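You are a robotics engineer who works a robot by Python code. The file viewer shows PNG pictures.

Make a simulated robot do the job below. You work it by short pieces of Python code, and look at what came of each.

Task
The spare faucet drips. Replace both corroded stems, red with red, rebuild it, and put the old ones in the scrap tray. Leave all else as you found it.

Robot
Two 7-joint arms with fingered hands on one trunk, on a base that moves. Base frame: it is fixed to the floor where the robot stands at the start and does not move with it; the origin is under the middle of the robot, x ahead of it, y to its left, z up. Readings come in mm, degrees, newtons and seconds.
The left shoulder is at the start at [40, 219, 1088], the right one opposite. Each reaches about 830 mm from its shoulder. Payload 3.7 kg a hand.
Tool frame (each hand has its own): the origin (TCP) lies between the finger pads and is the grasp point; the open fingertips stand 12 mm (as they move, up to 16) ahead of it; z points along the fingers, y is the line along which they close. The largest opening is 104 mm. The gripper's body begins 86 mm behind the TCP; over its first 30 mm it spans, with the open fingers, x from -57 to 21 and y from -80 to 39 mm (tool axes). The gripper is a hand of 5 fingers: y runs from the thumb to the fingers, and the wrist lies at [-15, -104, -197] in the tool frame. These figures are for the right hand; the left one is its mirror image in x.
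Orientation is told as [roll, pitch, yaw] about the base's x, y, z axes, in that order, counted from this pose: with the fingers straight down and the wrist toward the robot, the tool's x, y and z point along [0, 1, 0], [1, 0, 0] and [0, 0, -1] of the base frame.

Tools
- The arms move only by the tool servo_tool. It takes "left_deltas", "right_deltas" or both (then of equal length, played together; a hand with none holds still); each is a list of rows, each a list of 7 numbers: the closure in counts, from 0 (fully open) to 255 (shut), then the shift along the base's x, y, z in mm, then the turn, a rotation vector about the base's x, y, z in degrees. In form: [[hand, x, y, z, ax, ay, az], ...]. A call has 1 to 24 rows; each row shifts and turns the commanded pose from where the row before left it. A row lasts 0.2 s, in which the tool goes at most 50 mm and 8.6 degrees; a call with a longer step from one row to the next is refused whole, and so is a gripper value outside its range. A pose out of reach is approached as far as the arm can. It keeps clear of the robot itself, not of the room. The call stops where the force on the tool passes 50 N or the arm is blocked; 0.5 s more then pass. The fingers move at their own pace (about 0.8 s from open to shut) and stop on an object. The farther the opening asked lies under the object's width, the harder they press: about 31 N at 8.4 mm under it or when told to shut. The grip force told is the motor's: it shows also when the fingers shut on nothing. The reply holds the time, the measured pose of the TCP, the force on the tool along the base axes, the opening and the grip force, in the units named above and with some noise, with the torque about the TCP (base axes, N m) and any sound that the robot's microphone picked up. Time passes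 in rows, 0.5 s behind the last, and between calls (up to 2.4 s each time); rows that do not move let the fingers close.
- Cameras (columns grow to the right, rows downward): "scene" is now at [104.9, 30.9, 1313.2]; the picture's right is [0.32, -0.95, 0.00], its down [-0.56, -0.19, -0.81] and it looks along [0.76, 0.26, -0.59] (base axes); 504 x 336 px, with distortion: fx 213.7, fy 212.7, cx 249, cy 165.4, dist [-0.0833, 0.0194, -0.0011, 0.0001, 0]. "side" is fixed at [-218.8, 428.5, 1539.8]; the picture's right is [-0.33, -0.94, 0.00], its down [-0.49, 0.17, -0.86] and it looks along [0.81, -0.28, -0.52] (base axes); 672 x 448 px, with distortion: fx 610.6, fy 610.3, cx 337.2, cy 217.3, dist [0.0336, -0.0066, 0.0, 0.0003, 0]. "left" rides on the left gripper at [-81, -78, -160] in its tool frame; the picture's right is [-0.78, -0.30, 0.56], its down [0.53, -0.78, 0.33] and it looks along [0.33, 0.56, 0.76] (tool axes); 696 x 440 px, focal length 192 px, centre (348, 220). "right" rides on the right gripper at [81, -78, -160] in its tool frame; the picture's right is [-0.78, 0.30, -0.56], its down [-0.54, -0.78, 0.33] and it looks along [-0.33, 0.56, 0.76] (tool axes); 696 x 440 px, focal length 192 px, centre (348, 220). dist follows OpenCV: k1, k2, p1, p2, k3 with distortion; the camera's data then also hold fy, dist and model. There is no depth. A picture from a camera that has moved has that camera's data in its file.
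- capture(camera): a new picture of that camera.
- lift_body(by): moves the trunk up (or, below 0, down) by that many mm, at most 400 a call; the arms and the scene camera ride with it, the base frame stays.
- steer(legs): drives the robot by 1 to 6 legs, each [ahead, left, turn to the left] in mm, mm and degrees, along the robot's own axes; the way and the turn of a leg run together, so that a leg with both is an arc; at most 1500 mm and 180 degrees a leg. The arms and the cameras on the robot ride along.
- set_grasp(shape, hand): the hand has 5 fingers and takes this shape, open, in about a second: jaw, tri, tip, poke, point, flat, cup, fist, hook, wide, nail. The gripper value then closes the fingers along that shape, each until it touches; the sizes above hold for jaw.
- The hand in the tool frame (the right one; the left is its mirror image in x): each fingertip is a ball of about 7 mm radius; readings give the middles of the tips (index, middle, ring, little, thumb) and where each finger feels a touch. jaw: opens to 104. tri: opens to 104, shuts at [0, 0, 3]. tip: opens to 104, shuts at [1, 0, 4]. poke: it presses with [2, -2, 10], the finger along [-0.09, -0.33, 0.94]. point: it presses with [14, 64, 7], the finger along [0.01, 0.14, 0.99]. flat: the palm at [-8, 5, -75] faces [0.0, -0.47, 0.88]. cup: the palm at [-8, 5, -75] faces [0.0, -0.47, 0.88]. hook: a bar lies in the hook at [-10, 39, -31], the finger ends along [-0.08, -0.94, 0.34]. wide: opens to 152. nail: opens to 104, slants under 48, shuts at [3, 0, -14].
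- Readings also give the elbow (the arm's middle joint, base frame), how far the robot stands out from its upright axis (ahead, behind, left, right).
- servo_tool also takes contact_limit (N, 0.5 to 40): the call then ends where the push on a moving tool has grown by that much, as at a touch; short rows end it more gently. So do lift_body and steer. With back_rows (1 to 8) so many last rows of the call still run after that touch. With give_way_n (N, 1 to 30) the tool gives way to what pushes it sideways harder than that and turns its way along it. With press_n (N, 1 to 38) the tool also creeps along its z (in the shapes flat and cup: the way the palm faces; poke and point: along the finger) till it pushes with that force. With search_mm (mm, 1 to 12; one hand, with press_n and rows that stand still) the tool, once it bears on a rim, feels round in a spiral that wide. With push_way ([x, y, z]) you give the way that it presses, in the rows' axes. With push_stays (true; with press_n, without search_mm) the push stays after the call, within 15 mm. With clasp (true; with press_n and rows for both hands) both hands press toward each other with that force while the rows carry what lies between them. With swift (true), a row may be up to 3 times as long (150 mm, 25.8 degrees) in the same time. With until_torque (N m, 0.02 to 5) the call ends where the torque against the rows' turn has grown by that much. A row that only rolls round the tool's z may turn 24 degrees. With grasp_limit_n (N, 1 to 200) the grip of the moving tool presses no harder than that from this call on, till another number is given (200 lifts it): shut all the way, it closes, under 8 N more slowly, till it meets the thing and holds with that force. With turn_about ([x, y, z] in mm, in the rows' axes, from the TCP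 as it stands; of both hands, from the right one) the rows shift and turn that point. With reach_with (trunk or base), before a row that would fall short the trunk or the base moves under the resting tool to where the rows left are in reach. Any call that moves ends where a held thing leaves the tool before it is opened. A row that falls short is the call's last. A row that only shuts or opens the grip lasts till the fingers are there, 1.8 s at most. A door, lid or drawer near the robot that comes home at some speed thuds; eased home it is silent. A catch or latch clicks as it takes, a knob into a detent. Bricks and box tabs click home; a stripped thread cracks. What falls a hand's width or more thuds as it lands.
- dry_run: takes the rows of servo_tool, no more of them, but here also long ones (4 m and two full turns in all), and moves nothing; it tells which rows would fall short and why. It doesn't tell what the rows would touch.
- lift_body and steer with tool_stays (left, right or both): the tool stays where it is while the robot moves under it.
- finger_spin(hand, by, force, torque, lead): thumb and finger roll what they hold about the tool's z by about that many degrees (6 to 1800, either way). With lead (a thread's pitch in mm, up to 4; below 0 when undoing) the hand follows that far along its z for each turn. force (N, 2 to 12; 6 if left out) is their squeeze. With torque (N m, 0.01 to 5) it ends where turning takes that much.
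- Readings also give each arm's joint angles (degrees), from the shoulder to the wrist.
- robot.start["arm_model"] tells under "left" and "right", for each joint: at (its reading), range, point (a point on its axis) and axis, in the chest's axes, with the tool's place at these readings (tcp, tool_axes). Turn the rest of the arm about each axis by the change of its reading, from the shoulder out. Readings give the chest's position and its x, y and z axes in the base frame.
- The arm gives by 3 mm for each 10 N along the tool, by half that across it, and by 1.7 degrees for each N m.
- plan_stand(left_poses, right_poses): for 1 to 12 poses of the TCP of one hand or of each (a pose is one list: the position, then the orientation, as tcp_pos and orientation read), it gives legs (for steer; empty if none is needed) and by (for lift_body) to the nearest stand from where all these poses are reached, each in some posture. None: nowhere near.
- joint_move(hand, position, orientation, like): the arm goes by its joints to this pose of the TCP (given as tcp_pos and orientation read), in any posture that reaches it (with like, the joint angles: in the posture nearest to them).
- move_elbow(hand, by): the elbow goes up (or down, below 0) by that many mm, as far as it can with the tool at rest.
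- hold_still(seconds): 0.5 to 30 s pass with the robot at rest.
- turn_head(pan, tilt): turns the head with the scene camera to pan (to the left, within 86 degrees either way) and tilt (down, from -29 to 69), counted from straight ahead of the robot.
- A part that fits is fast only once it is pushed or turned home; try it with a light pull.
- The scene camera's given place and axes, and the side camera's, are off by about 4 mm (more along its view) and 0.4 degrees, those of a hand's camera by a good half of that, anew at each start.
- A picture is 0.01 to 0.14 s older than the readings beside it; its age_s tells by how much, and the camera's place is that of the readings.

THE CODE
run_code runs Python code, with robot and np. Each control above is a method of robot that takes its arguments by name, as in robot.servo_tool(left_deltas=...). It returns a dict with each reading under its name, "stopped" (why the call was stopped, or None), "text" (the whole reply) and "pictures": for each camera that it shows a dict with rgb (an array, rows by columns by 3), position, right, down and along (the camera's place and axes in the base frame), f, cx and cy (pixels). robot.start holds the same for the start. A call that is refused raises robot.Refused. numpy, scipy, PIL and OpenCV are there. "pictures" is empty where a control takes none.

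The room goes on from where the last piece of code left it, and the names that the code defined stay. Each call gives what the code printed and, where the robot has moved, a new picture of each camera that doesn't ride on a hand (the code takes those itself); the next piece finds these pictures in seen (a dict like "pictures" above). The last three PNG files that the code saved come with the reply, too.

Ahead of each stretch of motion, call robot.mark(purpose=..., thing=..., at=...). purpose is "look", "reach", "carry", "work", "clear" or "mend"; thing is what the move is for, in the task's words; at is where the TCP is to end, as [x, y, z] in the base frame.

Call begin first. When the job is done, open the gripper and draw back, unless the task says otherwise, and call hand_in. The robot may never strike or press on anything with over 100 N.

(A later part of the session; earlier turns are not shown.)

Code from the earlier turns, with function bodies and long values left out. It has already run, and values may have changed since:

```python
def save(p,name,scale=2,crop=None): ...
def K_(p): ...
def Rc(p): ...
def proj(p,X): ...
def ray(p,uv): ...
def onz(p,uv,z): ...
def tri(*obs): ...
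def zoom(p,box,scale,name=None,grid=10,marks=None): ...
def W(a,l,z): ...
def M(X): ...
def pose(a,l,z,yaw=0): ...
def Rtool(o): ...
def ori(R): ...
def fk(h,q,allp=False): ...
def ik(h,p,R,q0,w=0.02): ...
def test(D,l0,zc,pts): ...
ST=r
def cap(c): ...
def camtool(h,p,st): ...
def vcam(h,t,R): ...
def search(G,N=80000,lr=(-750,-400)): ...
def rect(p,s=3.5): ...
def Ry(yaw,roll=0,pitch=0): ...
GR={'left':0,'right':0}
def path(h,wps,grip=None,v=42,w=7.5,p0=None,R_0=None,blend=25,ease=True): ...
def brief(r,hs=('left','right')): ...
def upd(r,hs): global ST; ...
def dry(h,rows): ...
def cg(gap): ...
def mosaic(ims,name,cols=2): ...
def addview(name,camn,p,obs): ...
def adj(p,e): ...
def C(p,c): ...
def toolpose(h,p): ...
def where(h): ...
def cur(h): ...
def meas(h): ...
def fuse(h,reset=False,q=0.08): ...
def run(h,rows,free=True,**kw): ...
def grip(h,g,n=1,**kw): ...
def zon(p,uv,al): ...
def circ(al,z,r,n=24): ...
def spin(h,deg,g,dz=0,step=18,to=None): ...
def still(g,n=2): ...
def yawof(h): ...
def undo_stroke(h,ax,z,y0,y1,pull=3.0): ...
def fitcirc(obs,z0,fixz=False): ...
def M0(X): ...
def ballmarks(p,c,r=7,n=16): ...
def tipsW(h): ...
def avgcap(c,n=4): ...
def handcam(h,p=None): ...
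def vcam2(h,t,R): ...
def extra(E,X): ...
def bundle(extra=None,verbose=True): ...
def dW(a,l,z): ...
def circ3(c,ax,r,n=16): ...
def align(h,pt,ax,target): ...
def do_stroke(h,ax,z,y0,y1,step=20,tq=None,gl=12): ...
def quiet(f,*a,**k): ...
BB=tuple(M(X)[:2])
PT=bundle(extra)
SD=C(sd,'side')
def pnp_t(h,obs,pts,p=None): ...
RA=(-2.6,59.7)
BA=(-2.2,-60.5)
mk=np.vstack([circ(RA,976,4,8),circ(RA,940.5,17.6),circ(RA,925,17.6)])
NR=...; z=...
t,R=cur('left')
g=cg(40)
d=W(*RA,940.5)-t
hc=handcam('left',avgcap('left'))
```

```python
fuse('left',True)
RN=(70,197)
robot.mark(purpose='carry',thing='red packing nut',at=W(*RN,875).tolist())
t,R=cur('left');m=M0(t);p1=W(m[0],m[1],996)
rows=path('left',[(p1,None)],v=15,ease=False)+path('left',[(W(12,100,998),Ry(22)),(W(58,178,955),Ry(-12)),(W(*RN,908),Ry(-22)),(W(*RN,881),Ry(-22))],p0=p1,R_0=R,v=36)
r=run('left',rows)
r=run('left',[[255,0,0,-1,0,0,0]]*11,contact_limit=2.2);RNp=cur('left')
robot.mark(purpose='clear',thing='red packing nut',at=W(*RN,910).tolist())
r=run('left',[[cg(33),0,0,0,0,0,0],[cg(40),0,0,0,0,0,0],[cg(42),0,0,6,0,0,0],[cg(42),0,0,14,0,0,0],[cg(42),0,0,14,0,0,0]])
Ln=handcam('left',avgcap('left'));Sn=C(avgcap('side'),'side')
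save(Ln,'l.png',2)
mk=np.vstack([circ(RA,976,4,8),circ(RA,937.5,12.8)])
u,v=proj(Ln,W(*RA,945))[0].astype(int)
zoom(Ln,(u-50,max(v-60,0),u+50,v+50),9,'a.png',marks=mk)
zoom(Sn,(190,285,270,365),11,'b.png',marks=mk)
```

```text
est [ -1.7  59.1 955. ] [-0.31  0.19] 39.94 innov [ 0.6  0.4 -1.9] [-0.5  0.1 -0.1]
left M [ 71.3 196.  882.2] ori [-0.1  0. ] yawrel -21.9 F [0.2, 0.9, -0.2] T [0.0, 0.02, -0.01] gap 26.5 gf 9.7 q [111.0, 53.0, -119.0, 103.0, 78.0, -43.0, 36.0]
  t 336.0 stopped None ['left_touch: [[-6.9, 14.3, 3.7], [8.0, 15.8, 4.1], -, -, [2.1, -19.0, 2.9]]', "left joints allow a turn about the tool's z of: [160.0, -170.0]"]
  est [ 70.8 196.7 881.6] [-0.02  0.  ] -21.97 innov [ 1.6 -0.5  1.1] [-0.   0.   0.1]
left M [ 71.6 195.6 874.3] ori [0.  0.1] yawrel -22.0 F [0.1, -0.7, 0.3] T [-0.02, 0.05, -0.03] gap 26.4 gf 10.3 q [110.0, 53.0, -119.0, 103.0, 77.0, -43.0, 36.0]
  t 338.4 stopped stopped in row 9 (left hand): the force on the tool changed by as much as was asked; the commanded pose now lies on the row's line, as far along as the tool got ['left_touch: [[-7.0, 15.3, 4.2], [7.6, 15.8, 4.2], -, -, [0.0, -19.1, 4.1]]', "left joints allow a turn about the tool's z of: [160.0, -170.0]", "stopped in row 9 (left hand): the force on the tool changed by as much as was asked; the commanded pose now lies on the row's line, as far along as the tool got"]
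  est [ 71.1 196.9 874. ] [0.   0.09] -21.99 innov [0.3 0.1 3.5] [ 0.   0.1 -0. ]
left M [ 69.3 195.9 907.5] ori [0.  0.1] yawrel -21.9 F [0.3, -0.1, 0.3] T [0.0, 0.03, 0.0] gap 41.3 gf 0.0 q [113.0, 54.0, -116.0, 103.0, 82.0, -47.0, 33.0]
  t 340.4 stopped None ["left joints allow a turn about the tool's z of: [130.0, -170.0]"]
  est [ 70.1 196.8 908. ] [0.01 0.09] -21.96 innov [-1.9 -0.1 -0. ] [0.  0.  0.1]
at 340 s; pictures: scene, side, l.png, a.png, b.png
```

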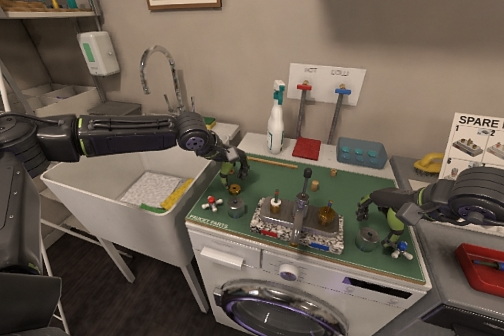

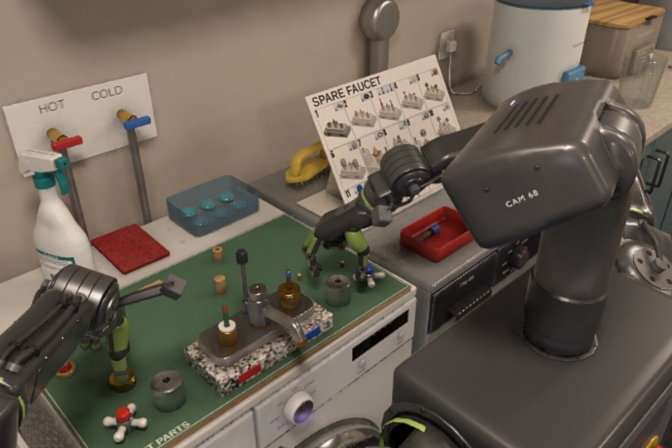

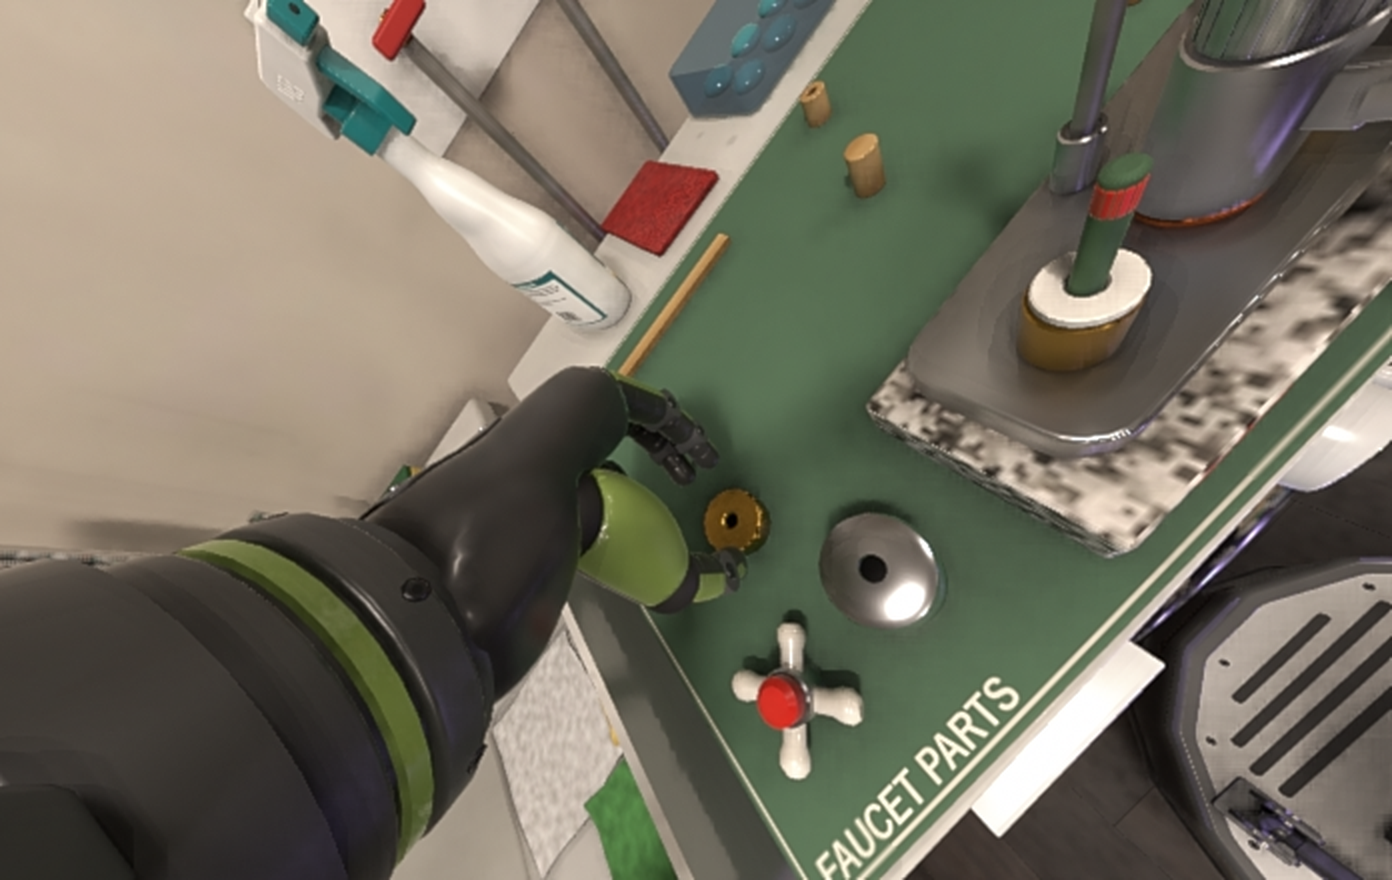

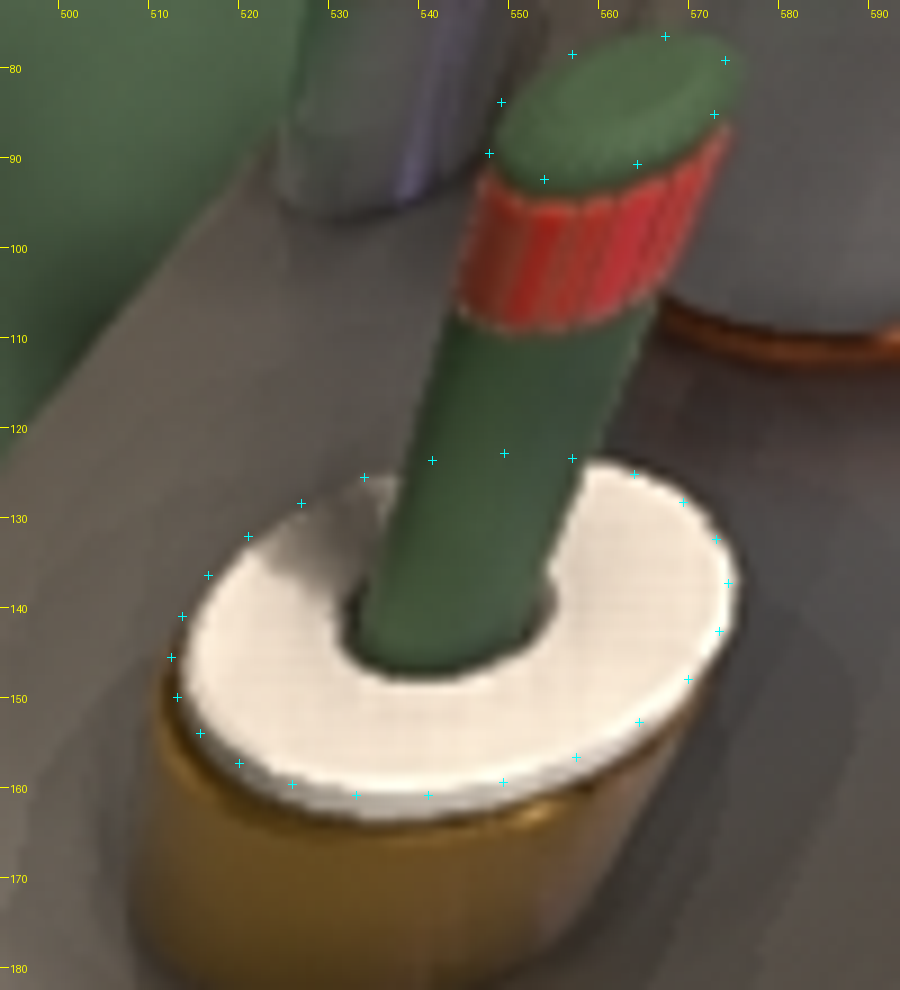

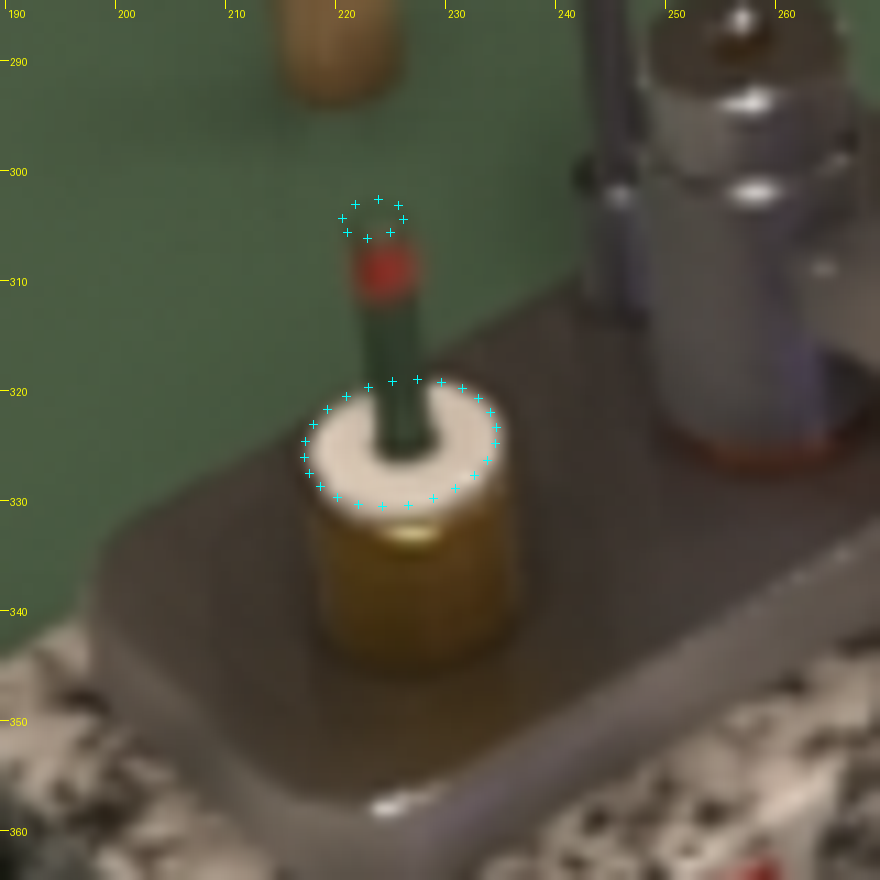

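```python
RA=(-2.9,59.4)
upd(ST,['right']);fuse('right')
robot.mark(purpose='reach',thing='blue bell',at=W(*BB,883).tolist())
r=run('right',path('right',[(W(*BB,883),Ry(33))],v=16,grip=cg(57)))
r=grip('right',255,n=2,grasp_limit_n=12);print(r['right_fingertips'])
robot.mark(purpose='carry',thing='blue bell',at=W(*BA,932).tolist())
t,R=cur('right')
rows=[[255,0,0,d,0,0,0] for d in (4,14)]
rows+=path('right',[(W(-2,-160,965),Ry(33)),(W(-2,-95,1014),Ry(28)),(W(*BA,1012),Ry(26)),(W(*BA,990),Ry(26))],p0=t+[0,0,18],R_0=R,v=32)
r=run('right',rows);print(r['right_fingertips'])
s=C(avgcap('side'),'side');hc=handcam('right',avgcap('right'))
mk=np.vstack([circ(BA,1007.5,5,8),circ(BA,968,22.5),circ(BA,925,17.6),PT['nut'][None]])
zoom(s,(255,230,325,315),12,'a.png',marks=mk)
zoom(hc,(285,200,385,295),11,'b.png',marks=mk)
```

```text
right M [  -1.1 -168.3  920.7] ori [0.4 0.4] yawrel 33.2 F [0.7, -0.6, 0.2] T [0.02, 0.06, 0.02] gap 58.4 gf 0.0 q [118.0, 52.0, -118.0, 117.0, -98.0, 46.0, -143.0]
  t 340.4 stopped None ["left joints allow a turn about the tool's z of: [130.0, -170.0]"]
  est [  -1.9 -168.2  919.7] [0.22 0.25] 33.19 innov [ 0.5 -0.5 -0. ] [-0.1  0.3  0.1]
right M [  -1.1 -168.3  882.9] ori [0.4 0.4] yawrel 33.2 F [-0.3, -0.5, -0.6] T [0.02, 0.0, 0.0] gap 57.3 gf 0.0 q [114.0, 51.0, -120.0, 118.0, -106.0, 43.0, -139.0]
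  t 342.1 stopped None ["right joints allow a turn about the tool's z of: [340.0, -10.0]"]
  est [  -1.9 -168.   883. ] [0.12 0.13] 33.08 innov [ 1.4 -0.5 -0.1] [-0.1  0.5  0.2]
right M [  -1.3 -168.4  883. ] ori [0.5 0.4] yawrel 33.3 F [0.2, -0.1, 0.8] T [0.02, 0.02, 0.0] gap 38.1 gf 11.8 q [114.0, 51.0, -120.0, 118.0, -106.0, 43.0, -139.0]
  t 343.6 stopped None ['left_mean force: [-0.15, 0.09, 0.14]', 'right_mean force: [-0.08, 0.05, -0.05]', 'right_touch: [[7.2, 21.8, 4.4], [-8.2, 21.1, 3.6], -, -, [0.8, -21.9, 3.5]]', "right joints allow a turn about the tool's z of: [340.0, -10.0]"]
  cmd [  -1.9 -168.   883. ] meas [  -1.2 -168.4  883. ]
[[9.2, 26.6, 3.6], [-9.4, 25.0, 3.9], [-24.5, -7.1, -59.0], [-36.2, -8.3, -64.9], [-0.4, -27.1, 2.5]]
right M [ -2.6 -58.8 989. ] ori [-0.2  0. ] yawrel 25.9 F [0.9, -0.7, 0.0] T [-0.03, -0.02, 0.03] gap 37.6 gf 12.2 q [126.0, 31.0, -112.0, 112.0, -95.0, 55.0, -120.0]
  t 346.1 stopped None ['right_touch: [[7.9, 21.3, 4.3], [-7.5, 19.4, 3.7], -, -, [1.1, -23.2, 2.6]]', "right joints allow a turn about the tool's z of: [330.0, -30.0]"]
  est [ -2.3 -60.1 989.7] [-0.07 -0.03] 25.98 innov [-0.4  1.1 -0.9] [-0.1 -0.2 -0.1]
[[9.2, 26.6, 3.6], [-9.4, 25.0, 3.9], [-25.7, -5.0, -64.8], [-36.9, -5.5, -69.7], [-0.1, -28.4, 3.6]]
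at 346 s; pictures: scene, side, a.png, b.png
```

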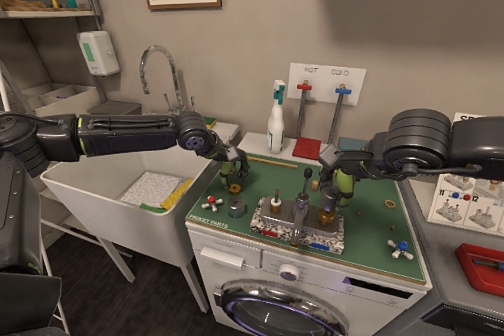

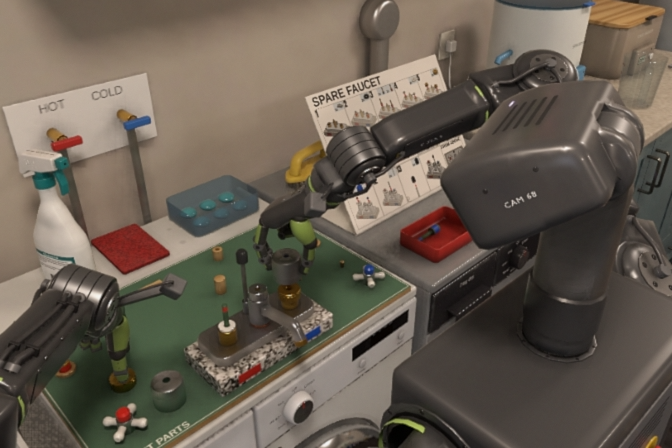

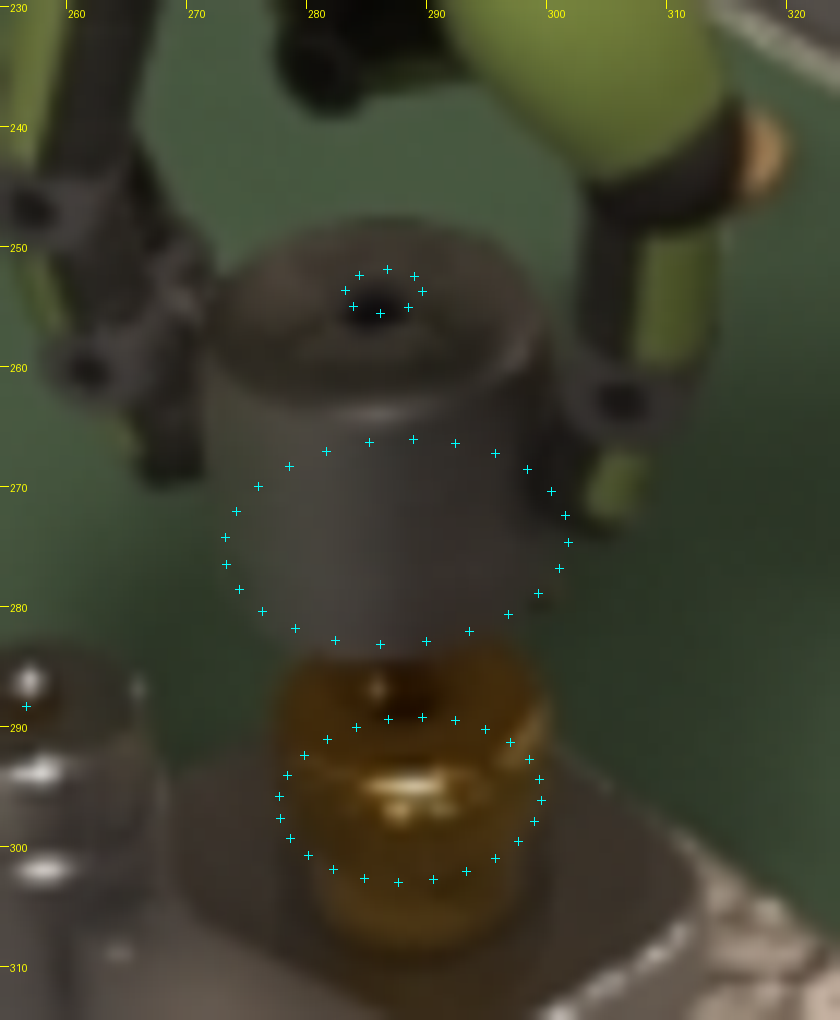

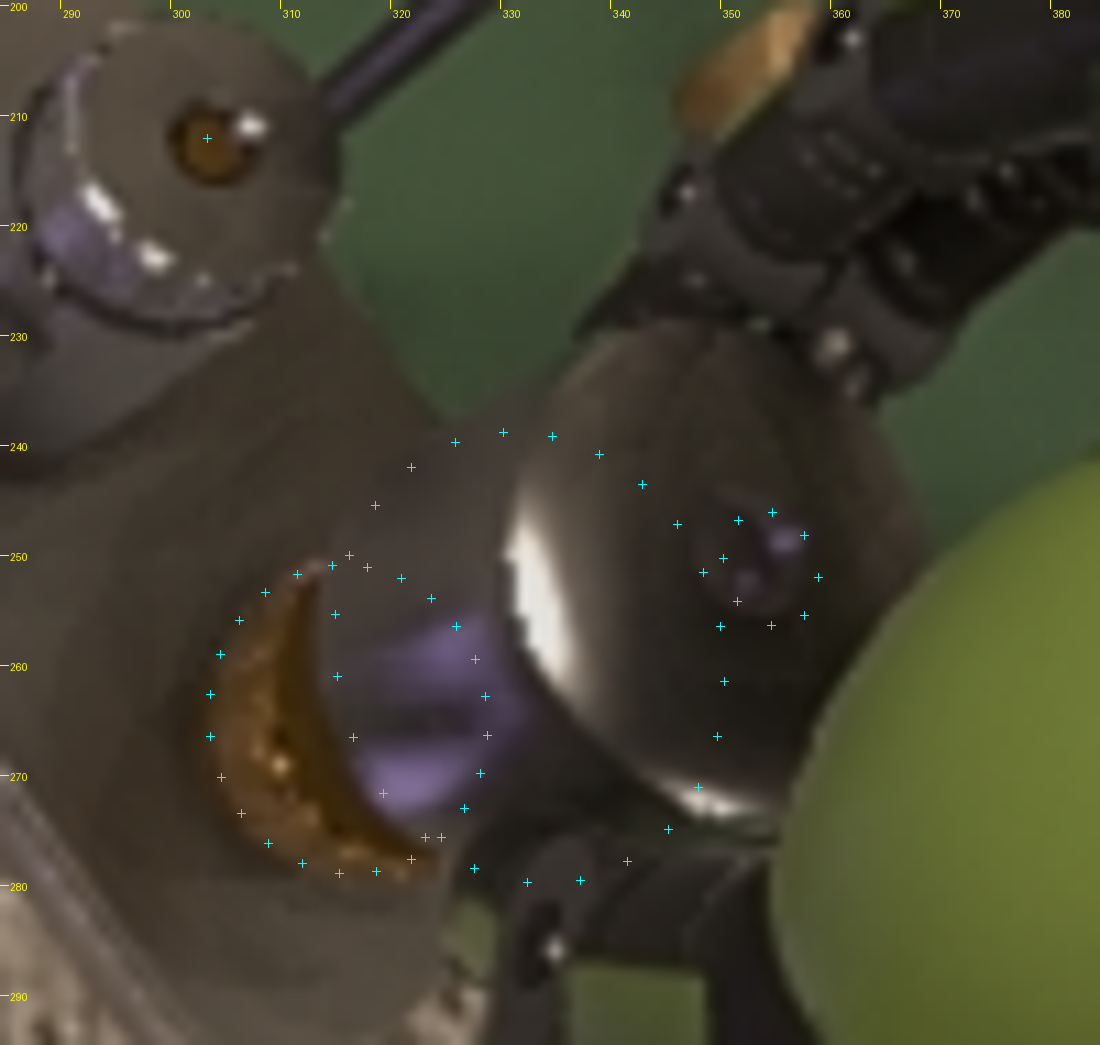

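```python
h='right'
t,R=cur(h);print(M(t),yawof(h))
ps=avgcap('side');qs=dict(SD);qs['rgb']=ps['rgb']
pr=handcam('right',avgcap('right'))
mk=np.vstack([circ(BA,967,22.5),circ(BA,976,4,8)])
mosaic([zoom(qs,(245,205,335,315),7,marks=mk),zoom(pr,(285,200,385,310),7,marks=mk)],'a.png')
save(ps,'b.png',1.5)
```

```text
[ -2.3 -60.1 989.7] 25.979202746449744
at 346 s; pictures: a.png, b.png
```

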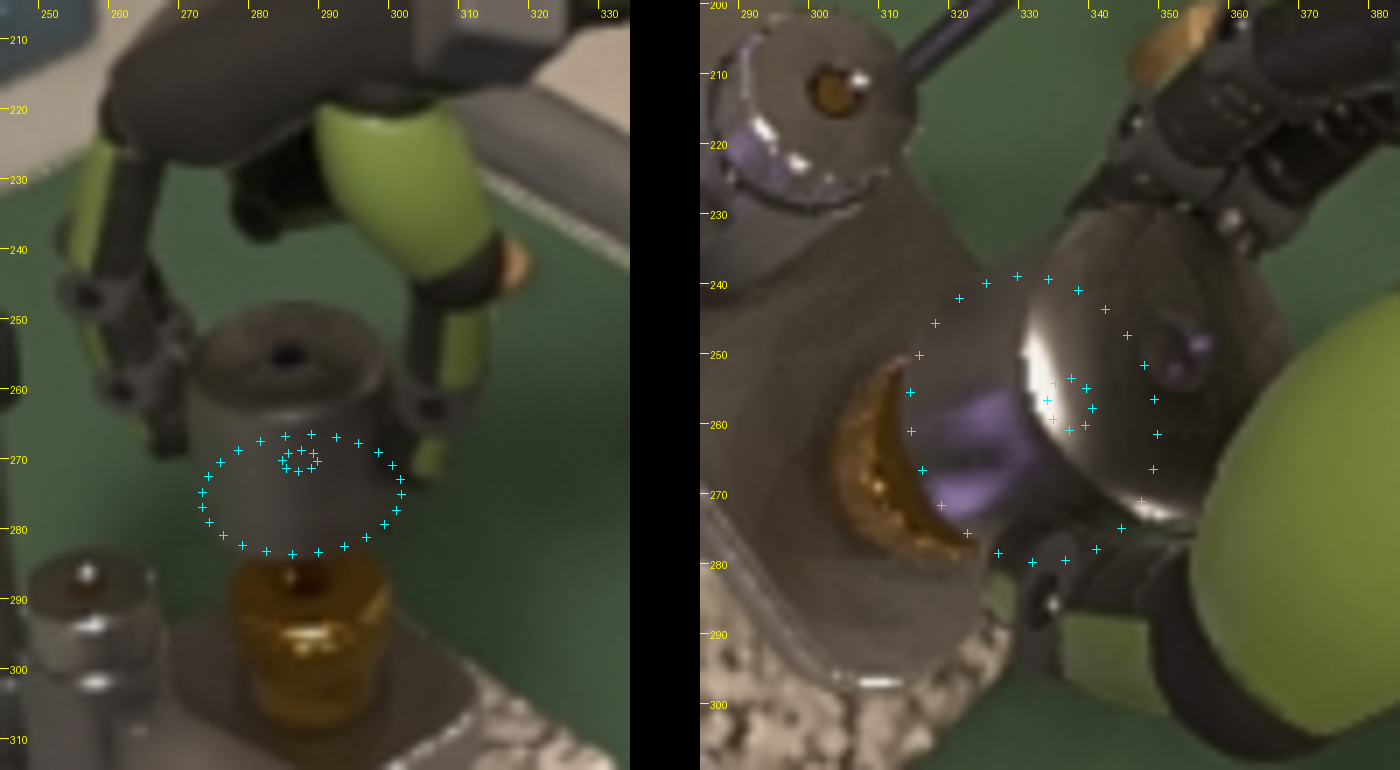

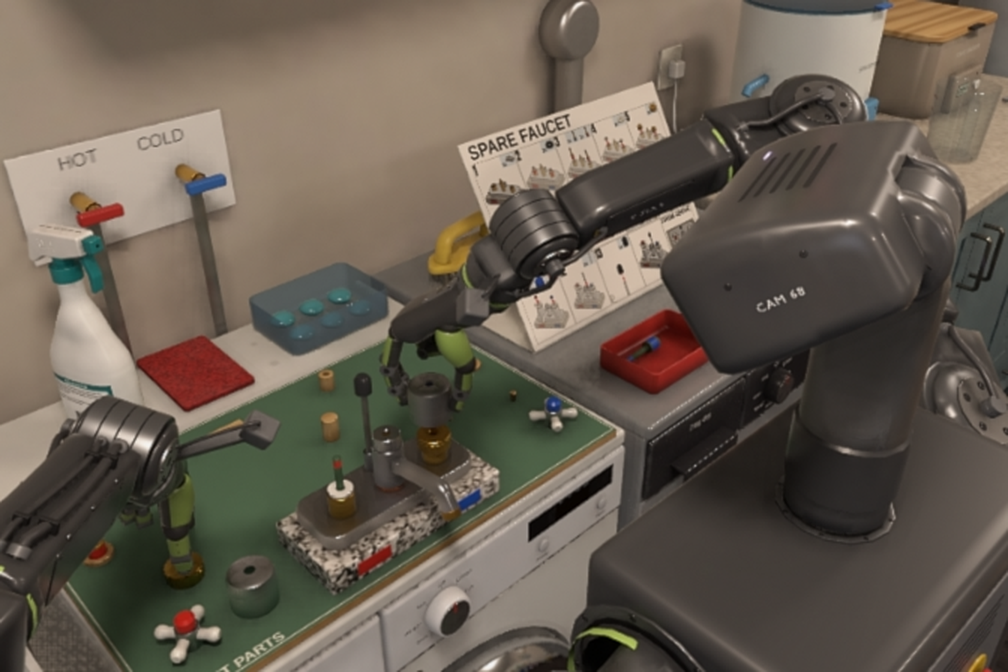

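```python
X,res=tri((qs,(285.4,255.3)),(pr,(353.3,250.3)));print(M(X),res)
print(proj(qs,W(*BA,1005)),proj(pr,W(*BA,1005)),proj(qs,W(*BA,940.5)),proj(pr,W(*BA,940.5)))
mk=np.vstack([circ(BA,1004,4.5,8),circ(BA,940.5,17.7),circ(BA,998,22.5)])
mosaic([zoom(qs,(255,235,325,315),9,marks=mk),zoom(pr,(295,220,375,295),9,marks=mk)],'a.png')
```

```text
[-2.0000e-01 -5.9900e+01  1.0038e+03] [[0.1, 0.0], [0.0, -0.1]]
[[286.56768067 255.1198128 ]] [[353.11518995 251.68839135]] [[288.31944222 288.37819384]] [[322.24821134 262.5997688 ]]
at 346 s; pictures: a.png
```

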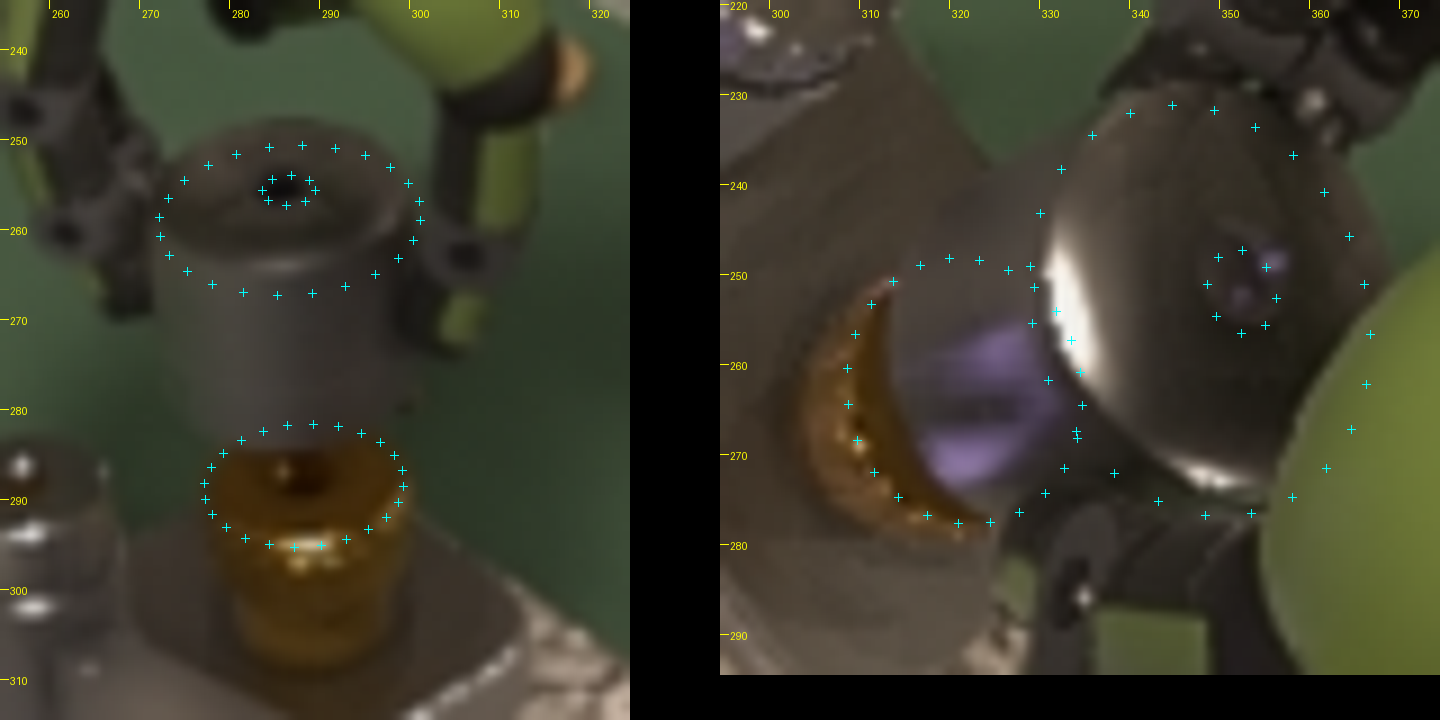

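```python
h='right';t,R=cur(h)
tgt=t+dW(-1.7,-0.7,0);tgt[2]=932.5
robot.mark(purpose='carry',thing='blue side bell cover',at=tgt.round(0).tolist())
mid=tgt.copy();mid[2]=972
rows=path(h,[(mid,None)],v=6,ease=False)
rows+=[[255,0,0,-2.0,0,0,0]]*8
r=run(h,rows,free=False,contact_limit=3)
ps=avgcap('side',2);qs['rgb']=ps['rgb'];pr=handcam('right',avgcap('right',2))
mk=circ(BA,976,4,8)
mosaic([zoom(qs,(255,235,325,315),9,marks=mk),zoom(pr,(295,220,375,295),9,marks=mk)],'a.png')
```

```text
right M [ -2.6 -61.6 960.8] ori [-0.2  0. ] yawrel 25.9 F [-0.2, 0.0, -0.2] T [0.03, 0.01, 0.0] gap 37.9 gf 11.5 q [123.0, 31.0, -114.0, 114.0, -100.0, 53.0, -117.0]
  t 349.0 stopped stopped in row 11 (right hand): the force on the tool changed by as much as was asked; the commanded pose now lies on the row's line, as far along as the tool got ['right_touch: [[7.2, 20.9, 3.8], [-8.4, 19.9, 4.5], -, -, [0.3, -22.9, 2.8]]', "right joints allow a turn about the tool's z of: [330.0, -30.0]", "stopped in row 11 (right hand): the force on the tool changed by as much as was asked; the commanded pose now lies on the row's line, as far along as the tool got"]
  est [ -2.9 -61.1 960.6] [-0.2  -0.08] 25.98 innov [ 1.2 -0.3  4.7] [-0.  -0.1 -0. ]
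at 349 s; pictures: scene, side, a.png
```

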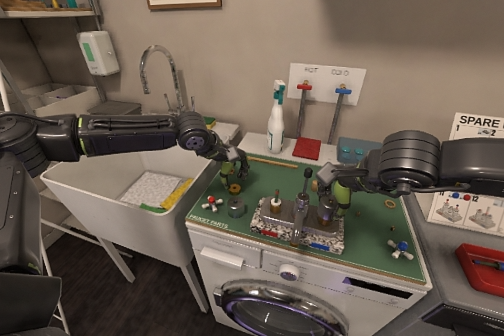

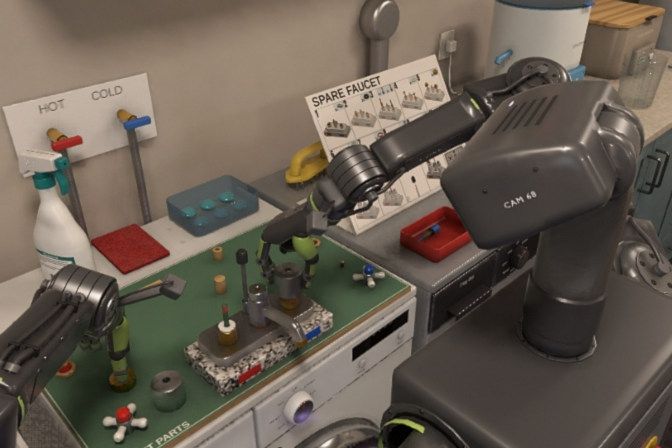

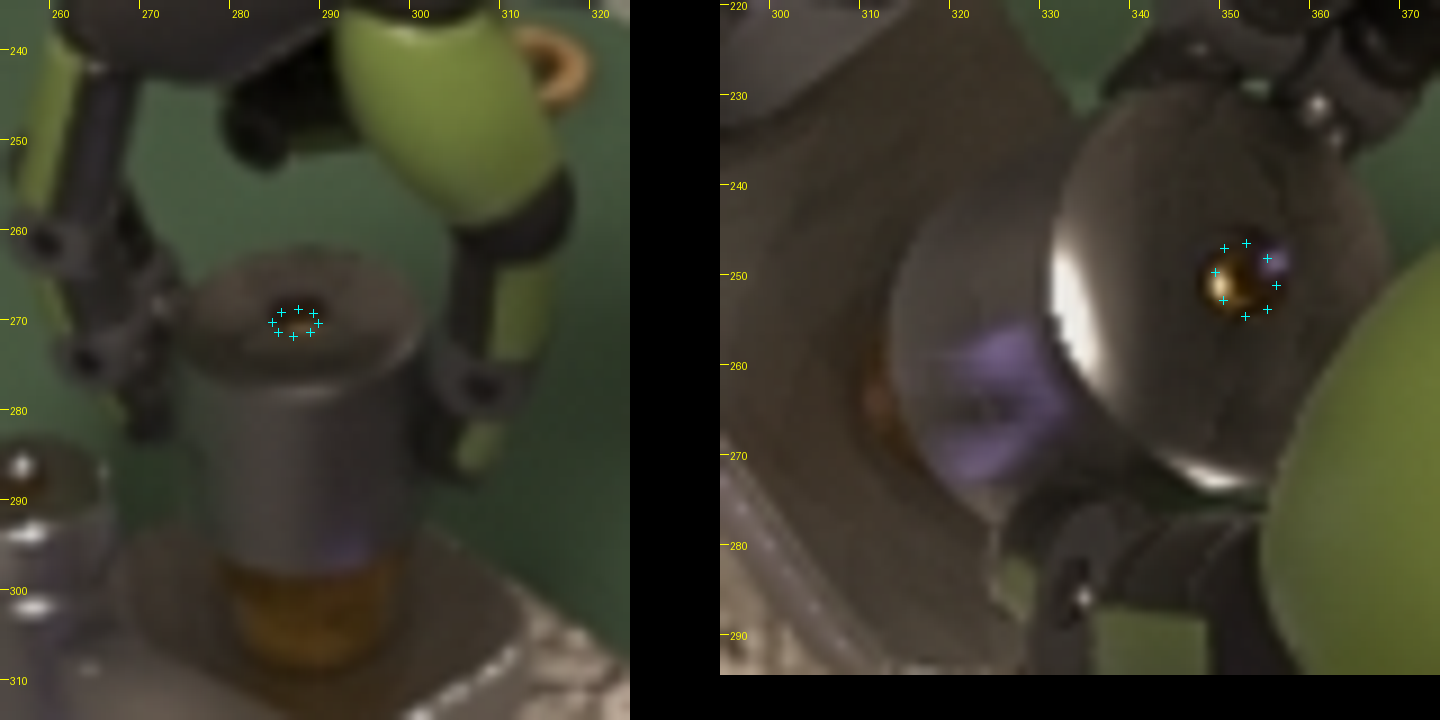

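```python
X,res=tri((qs,(287.7,268.3)),(pr,(353.3,250.3)));print(M(X),res)
rows=[[255,0,0,-1.5,0,0,0]]*4+[[255,0,0,-3.5,0,0,0]]*5+[[255,0,0,-1.2,0,0,0]]*6
r=run(h,rows,free=False,contact_limit=4)
ps=avgcap('side',2);qs['rgb']=ps['rgb'];pr=handcam('right',avgcap('right',2))
mk=circ(BA,976,4,8)
mosaic([zoom(qs,(255,235,325,315),9,marks=mk),zoom(pr,(295,220,375,295),9,marks=mk)],'a.png')
```

```text
[ -6.3 -58.7 982.8] [[0.2, 0.1], [0.2, -0.4]]
right M [ -4.3 -61.8 930.2] ori [-0.1 -0.1] yawrel 26.0 F [1.6, -0.7, 0.9] T [-0.05, -0.01, 0.01] gap 37.9 gf 12.3 q [119.0, 31.0, -116.0, 115.0, -107.0, 52.0, -113.0]
  t 352.3 stopped None ['right_touch: [[7.5, 21.4, 4.3], [-8.7, 19.7, 3.5], -, -, [0.3, -23.1, 3.5]]', "right joints allow a turn about the tool's z of: [330.0, -30.0]"]
  cmd [ -2.9 -61.1 929.9] meas [ -3.7 -61.4 930.9]
at 352 s; pictures: scene, side, a.png
```

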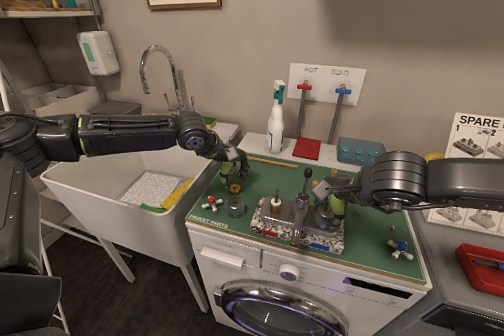

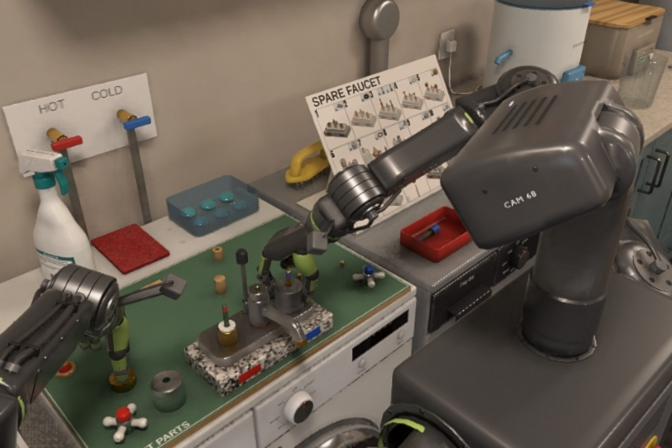

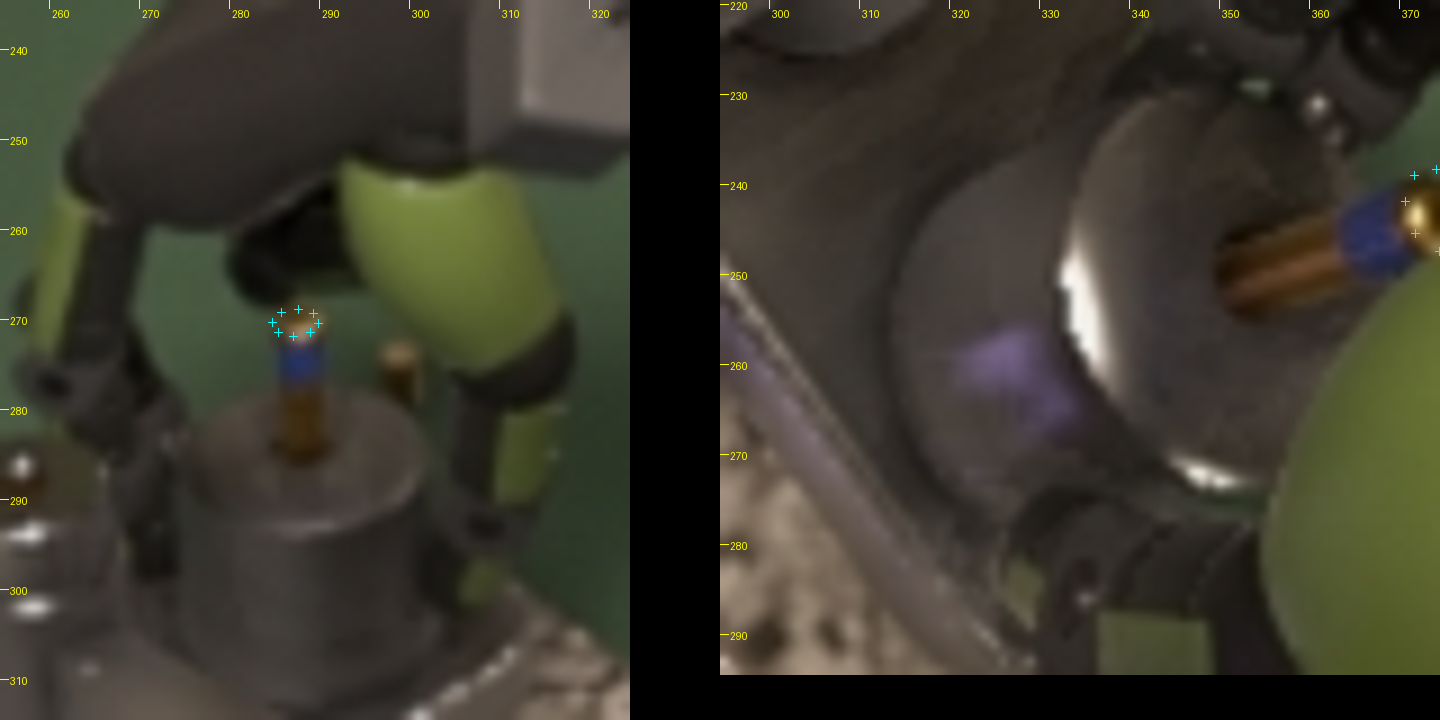

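```python
h='right';fuse(h,True);t,R=cur(h)
up=t.copy();up[2]=1000
hov=W(-7,-242,925)
robot.mark(purpose='clear',thing='blue side bell cover',at=up.round(0).tolist())
rows=[[cg(48),0,0,0,0,0,0],[cg(56),0,0,0,0,0,0]]
rows+=path(h,[(up,None)],grip=cg(58),v=22)
r=run(h,rows)
robot.mark(purpose='reach',thing='blue handle',at=hov.round(0).tolist())
rows=path(h,[(W(-5,-140,995),Ry(19)),(W(-7,-220,960),Ry(11)),(hov,Ry(9))],grip=cg(58),v=40)
r=run(h,rows)
r=robot.set_grasp(shape='tip',hand='right');upd(r,['right']);GR['right']=0;fuse(h)
ps=avgcap('side',3);qs['rgb']=ps['rgb'];pr=handcam('right',avgcap('right',3))
mosaic([zoom(qs,(335,245,405,315),9,marks=W(-7,-242,889)[None]),zoom(pr,(280,215,360,295),9,marks=W(-7,-242,889)[None])],'a.png')
zoom(qs,(245,235,335,325),8,'b.png',marks=circ(BA,910,22.5))
```

```text
est [ -3.7 -61.4 930.8] [-0.16 -0.19] 26.01 innov [-0.9 -0.3  0.9] [ 0.1 -0.   0. ]
right M [ -4.2 -59.8 999.4] ori [ 0.  -0.2] yawrel 25.9 F [0.2, -0.8, -0.3] T [0.0, 0.0, 0.01] gap 56.6 gf 0.0 q [126.0, 31.0, -111.0, 112.0, -94.0, 56.0, -122.0]
  t 355.2 stopped None ["right joints allow a turn about the tool's z of: [330.0, -30.0]"]
  est [ -3.6 -60.6 999.5] [-0.12 -0.18] 25.99 innov [ 0.2  1.5 -0.9] [ 0.   0.1 -0. ]
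right M [  -8.5 -240.6  925.6] ori [0.1 0.2] yawrel 8.8 F [-0.4, 0.6, 0.8] T [-0.01, 0.0, 0.02] gap 56.6 gf 0.1 q [125.0, 59.0, -124.0, 123.0, -109.0, 57.0, -119.0]
  t 357.7 stopped None ["right joints allow a turn about the tool's z of: [320.0, -30.0]"]
  est [  -7.4 -241.4  925.1] [-0.    0.09] 8.91 innov [-0.9  1.4  0.2] [-0.1  0.2 -0.2]
right M [  -8.5 -241.   925.5] ori [0.1 0.2] yawrel 8.8 F [0.1, 0.7, -0.7] T [0.0, -0.01, -0.01] gap 97.3 gf 0.1 q [125.0, 59.0, -124.0, 123.0, -109.0, 57.0, -119.0]
  t 358.6 stopped None []
  est [  -7.5 -241.3  925.1] [-0.    0.13] 8.87 innov [-0.5  0.4  0. ] [-0.1  0.1 -0.1]
at 361 s; pictures: scene, side, a.png, b.png
```

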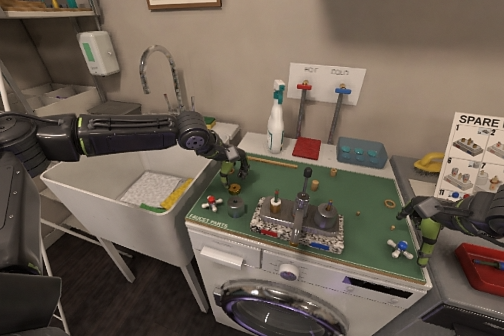

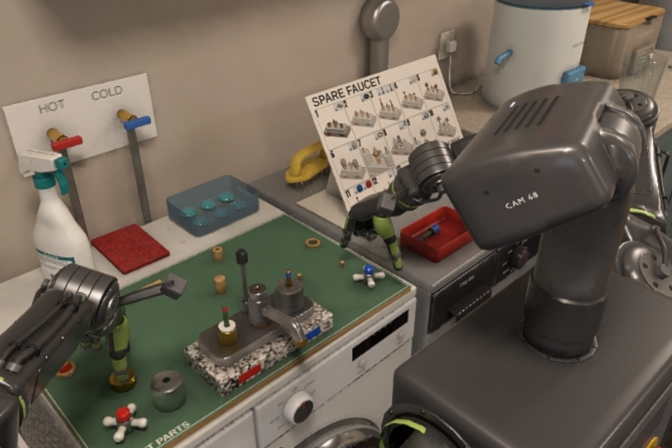

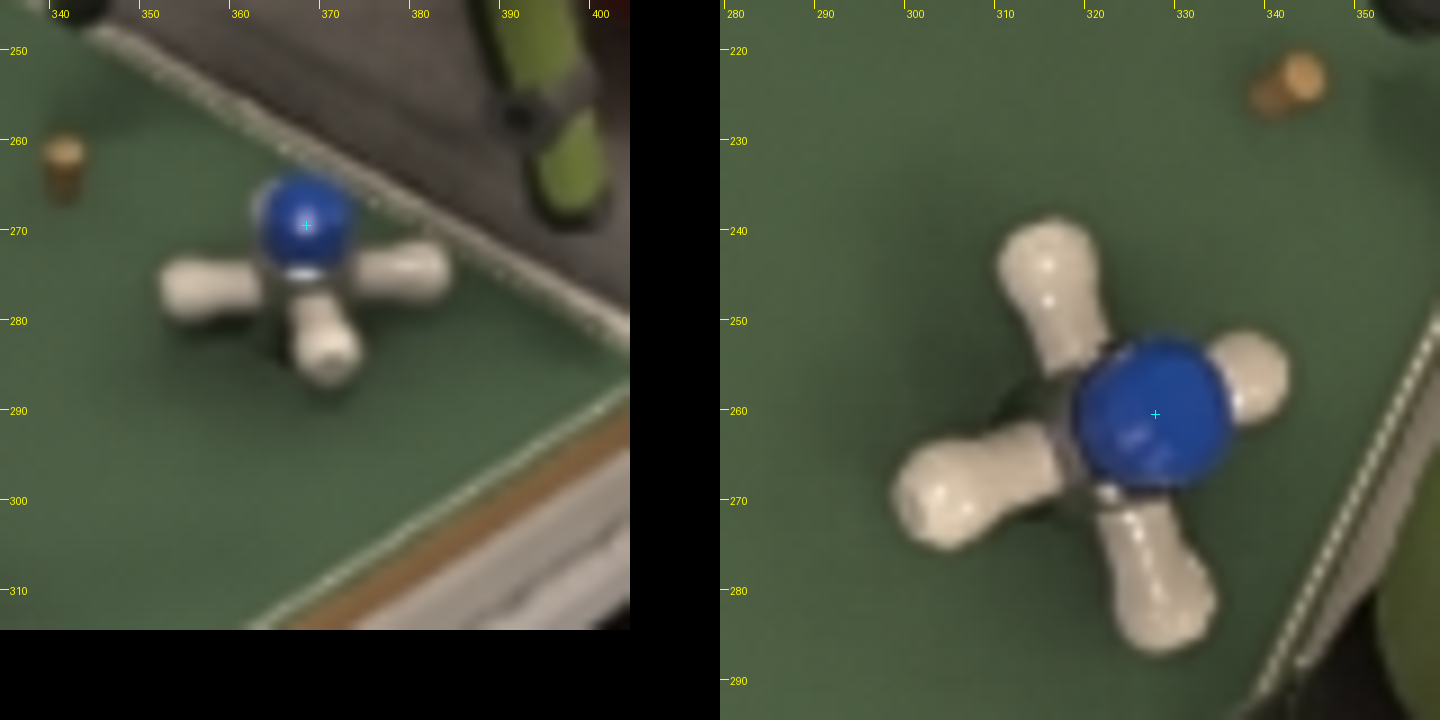

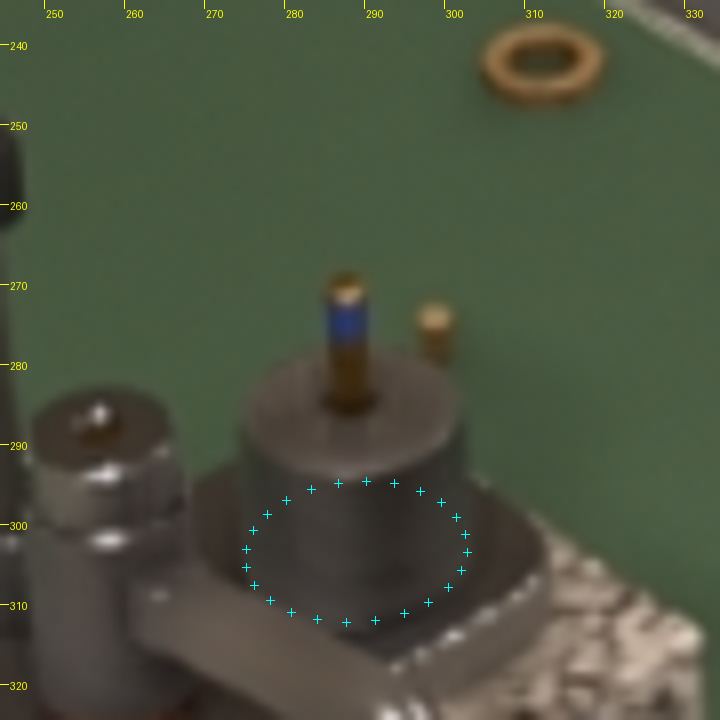

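```python
o={'c':((368.6,269),(327.7,260.3)),'L':((355.6,276.6),(316,244)),'N':((370.8,283.6),(304.6,269.4)),'R':((381.2,274.6),(329,281.2))}
for k,(a,b) in o.items():
    X,res=tri((qs,a),(pr,b));print(k,M(X),res,M(onz(pr,b,874.5 if k!='c' else 889)))
print('F',M(onz(pr,(337.8,256.3),874.5)))
print(ST['right_fingertips'])
```

```text
c [  -8.  -240.9  891.3] [[-0.0, -0.0], [-0.0, 0.0]] [  -7.  -241.7  889. ]
L [   6.2 -222.3  876.1] [[0.0, 0.0], [0.0, -0.0]] [   7.  -222.6  874.5]
N [ -26.9 -227.8  875.6] [[0.1, 0.0], [-0.0, -0.1]] [ -26.6 -228.1  874.5]
R [ -20.7 -261.4  875. ] [[-0.1, -0.0], [0.0, 0.1]] [ -20.3 -261.5  874.5]
F [  12.9 -255.9  874.5]
[[-0.1, 56.7, 2.6], [-8.3, -4.1, -43.3], [-25.4, -6.8, -55.8], [-36.0, -8.8, -61.7], [0.3, -58.6, 2.0]]
at 361 s; pictures: none, as the robot has not moved
```

```python
h='right'
tgt=W(-7.0,-242.0,877)
robot.mark(purpose='reach',thing='blue handle',at=tgt.round(0).tolist())
rows=path(h,[(tgt+[0,0,20],Ry(10)),(tgt,None)],grip=cg(42),v=12)
r=run(h,rows+still(cg(42),1),contact_limit=4)
print(ST['right_fingertips'])
pr=handcam('right',avgcap('right',2));ps=avgcap('side',2);qs['rgb']=ps['rgb']
T=tipsW(h);print([M(x) for x in T[[0,4]]])
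mosaic([zoom(qs,(335,245,405,315),9,marks=T[[0,4]]),zoom(pr,(305,215,385,295),9,marks=T[[0,4]])],'a.png')
```

```text
right M [  -6.6 -243.5  877.5] ori [0.1 0.3] yawrel 9.9 F [-0.8, -0.7, -0.3] T [0.0, 0.0, 0.02] gap 43.5 gf 0.0 q [116.0, 60.0, -123.0, 123.0, -118.0, 54.0, -116.0]
  t 363.8 stopped None ["right joints allow a turn about the tool's z of: [320.0, -30.0]"]
  est [  -7.  -242.3  877.2] [0.02 0.1 ] 9.98 innov [ 0.1 -0.9  0.5] [-0.1  0.3 -0.1]
[[-0.3, 27.4, 4.4], [-9.5, -4.1, -47.5], [-24.9, -6.6, -55.2], [-36.7, -8.0, -61.3], [0.5, -29.1, 3.2]]
[array([  20.1, -237.9,  872.7]), array([ -35.7, -246.9,  874. ])]
at 364 s; pictures: scene, side, a.png
```

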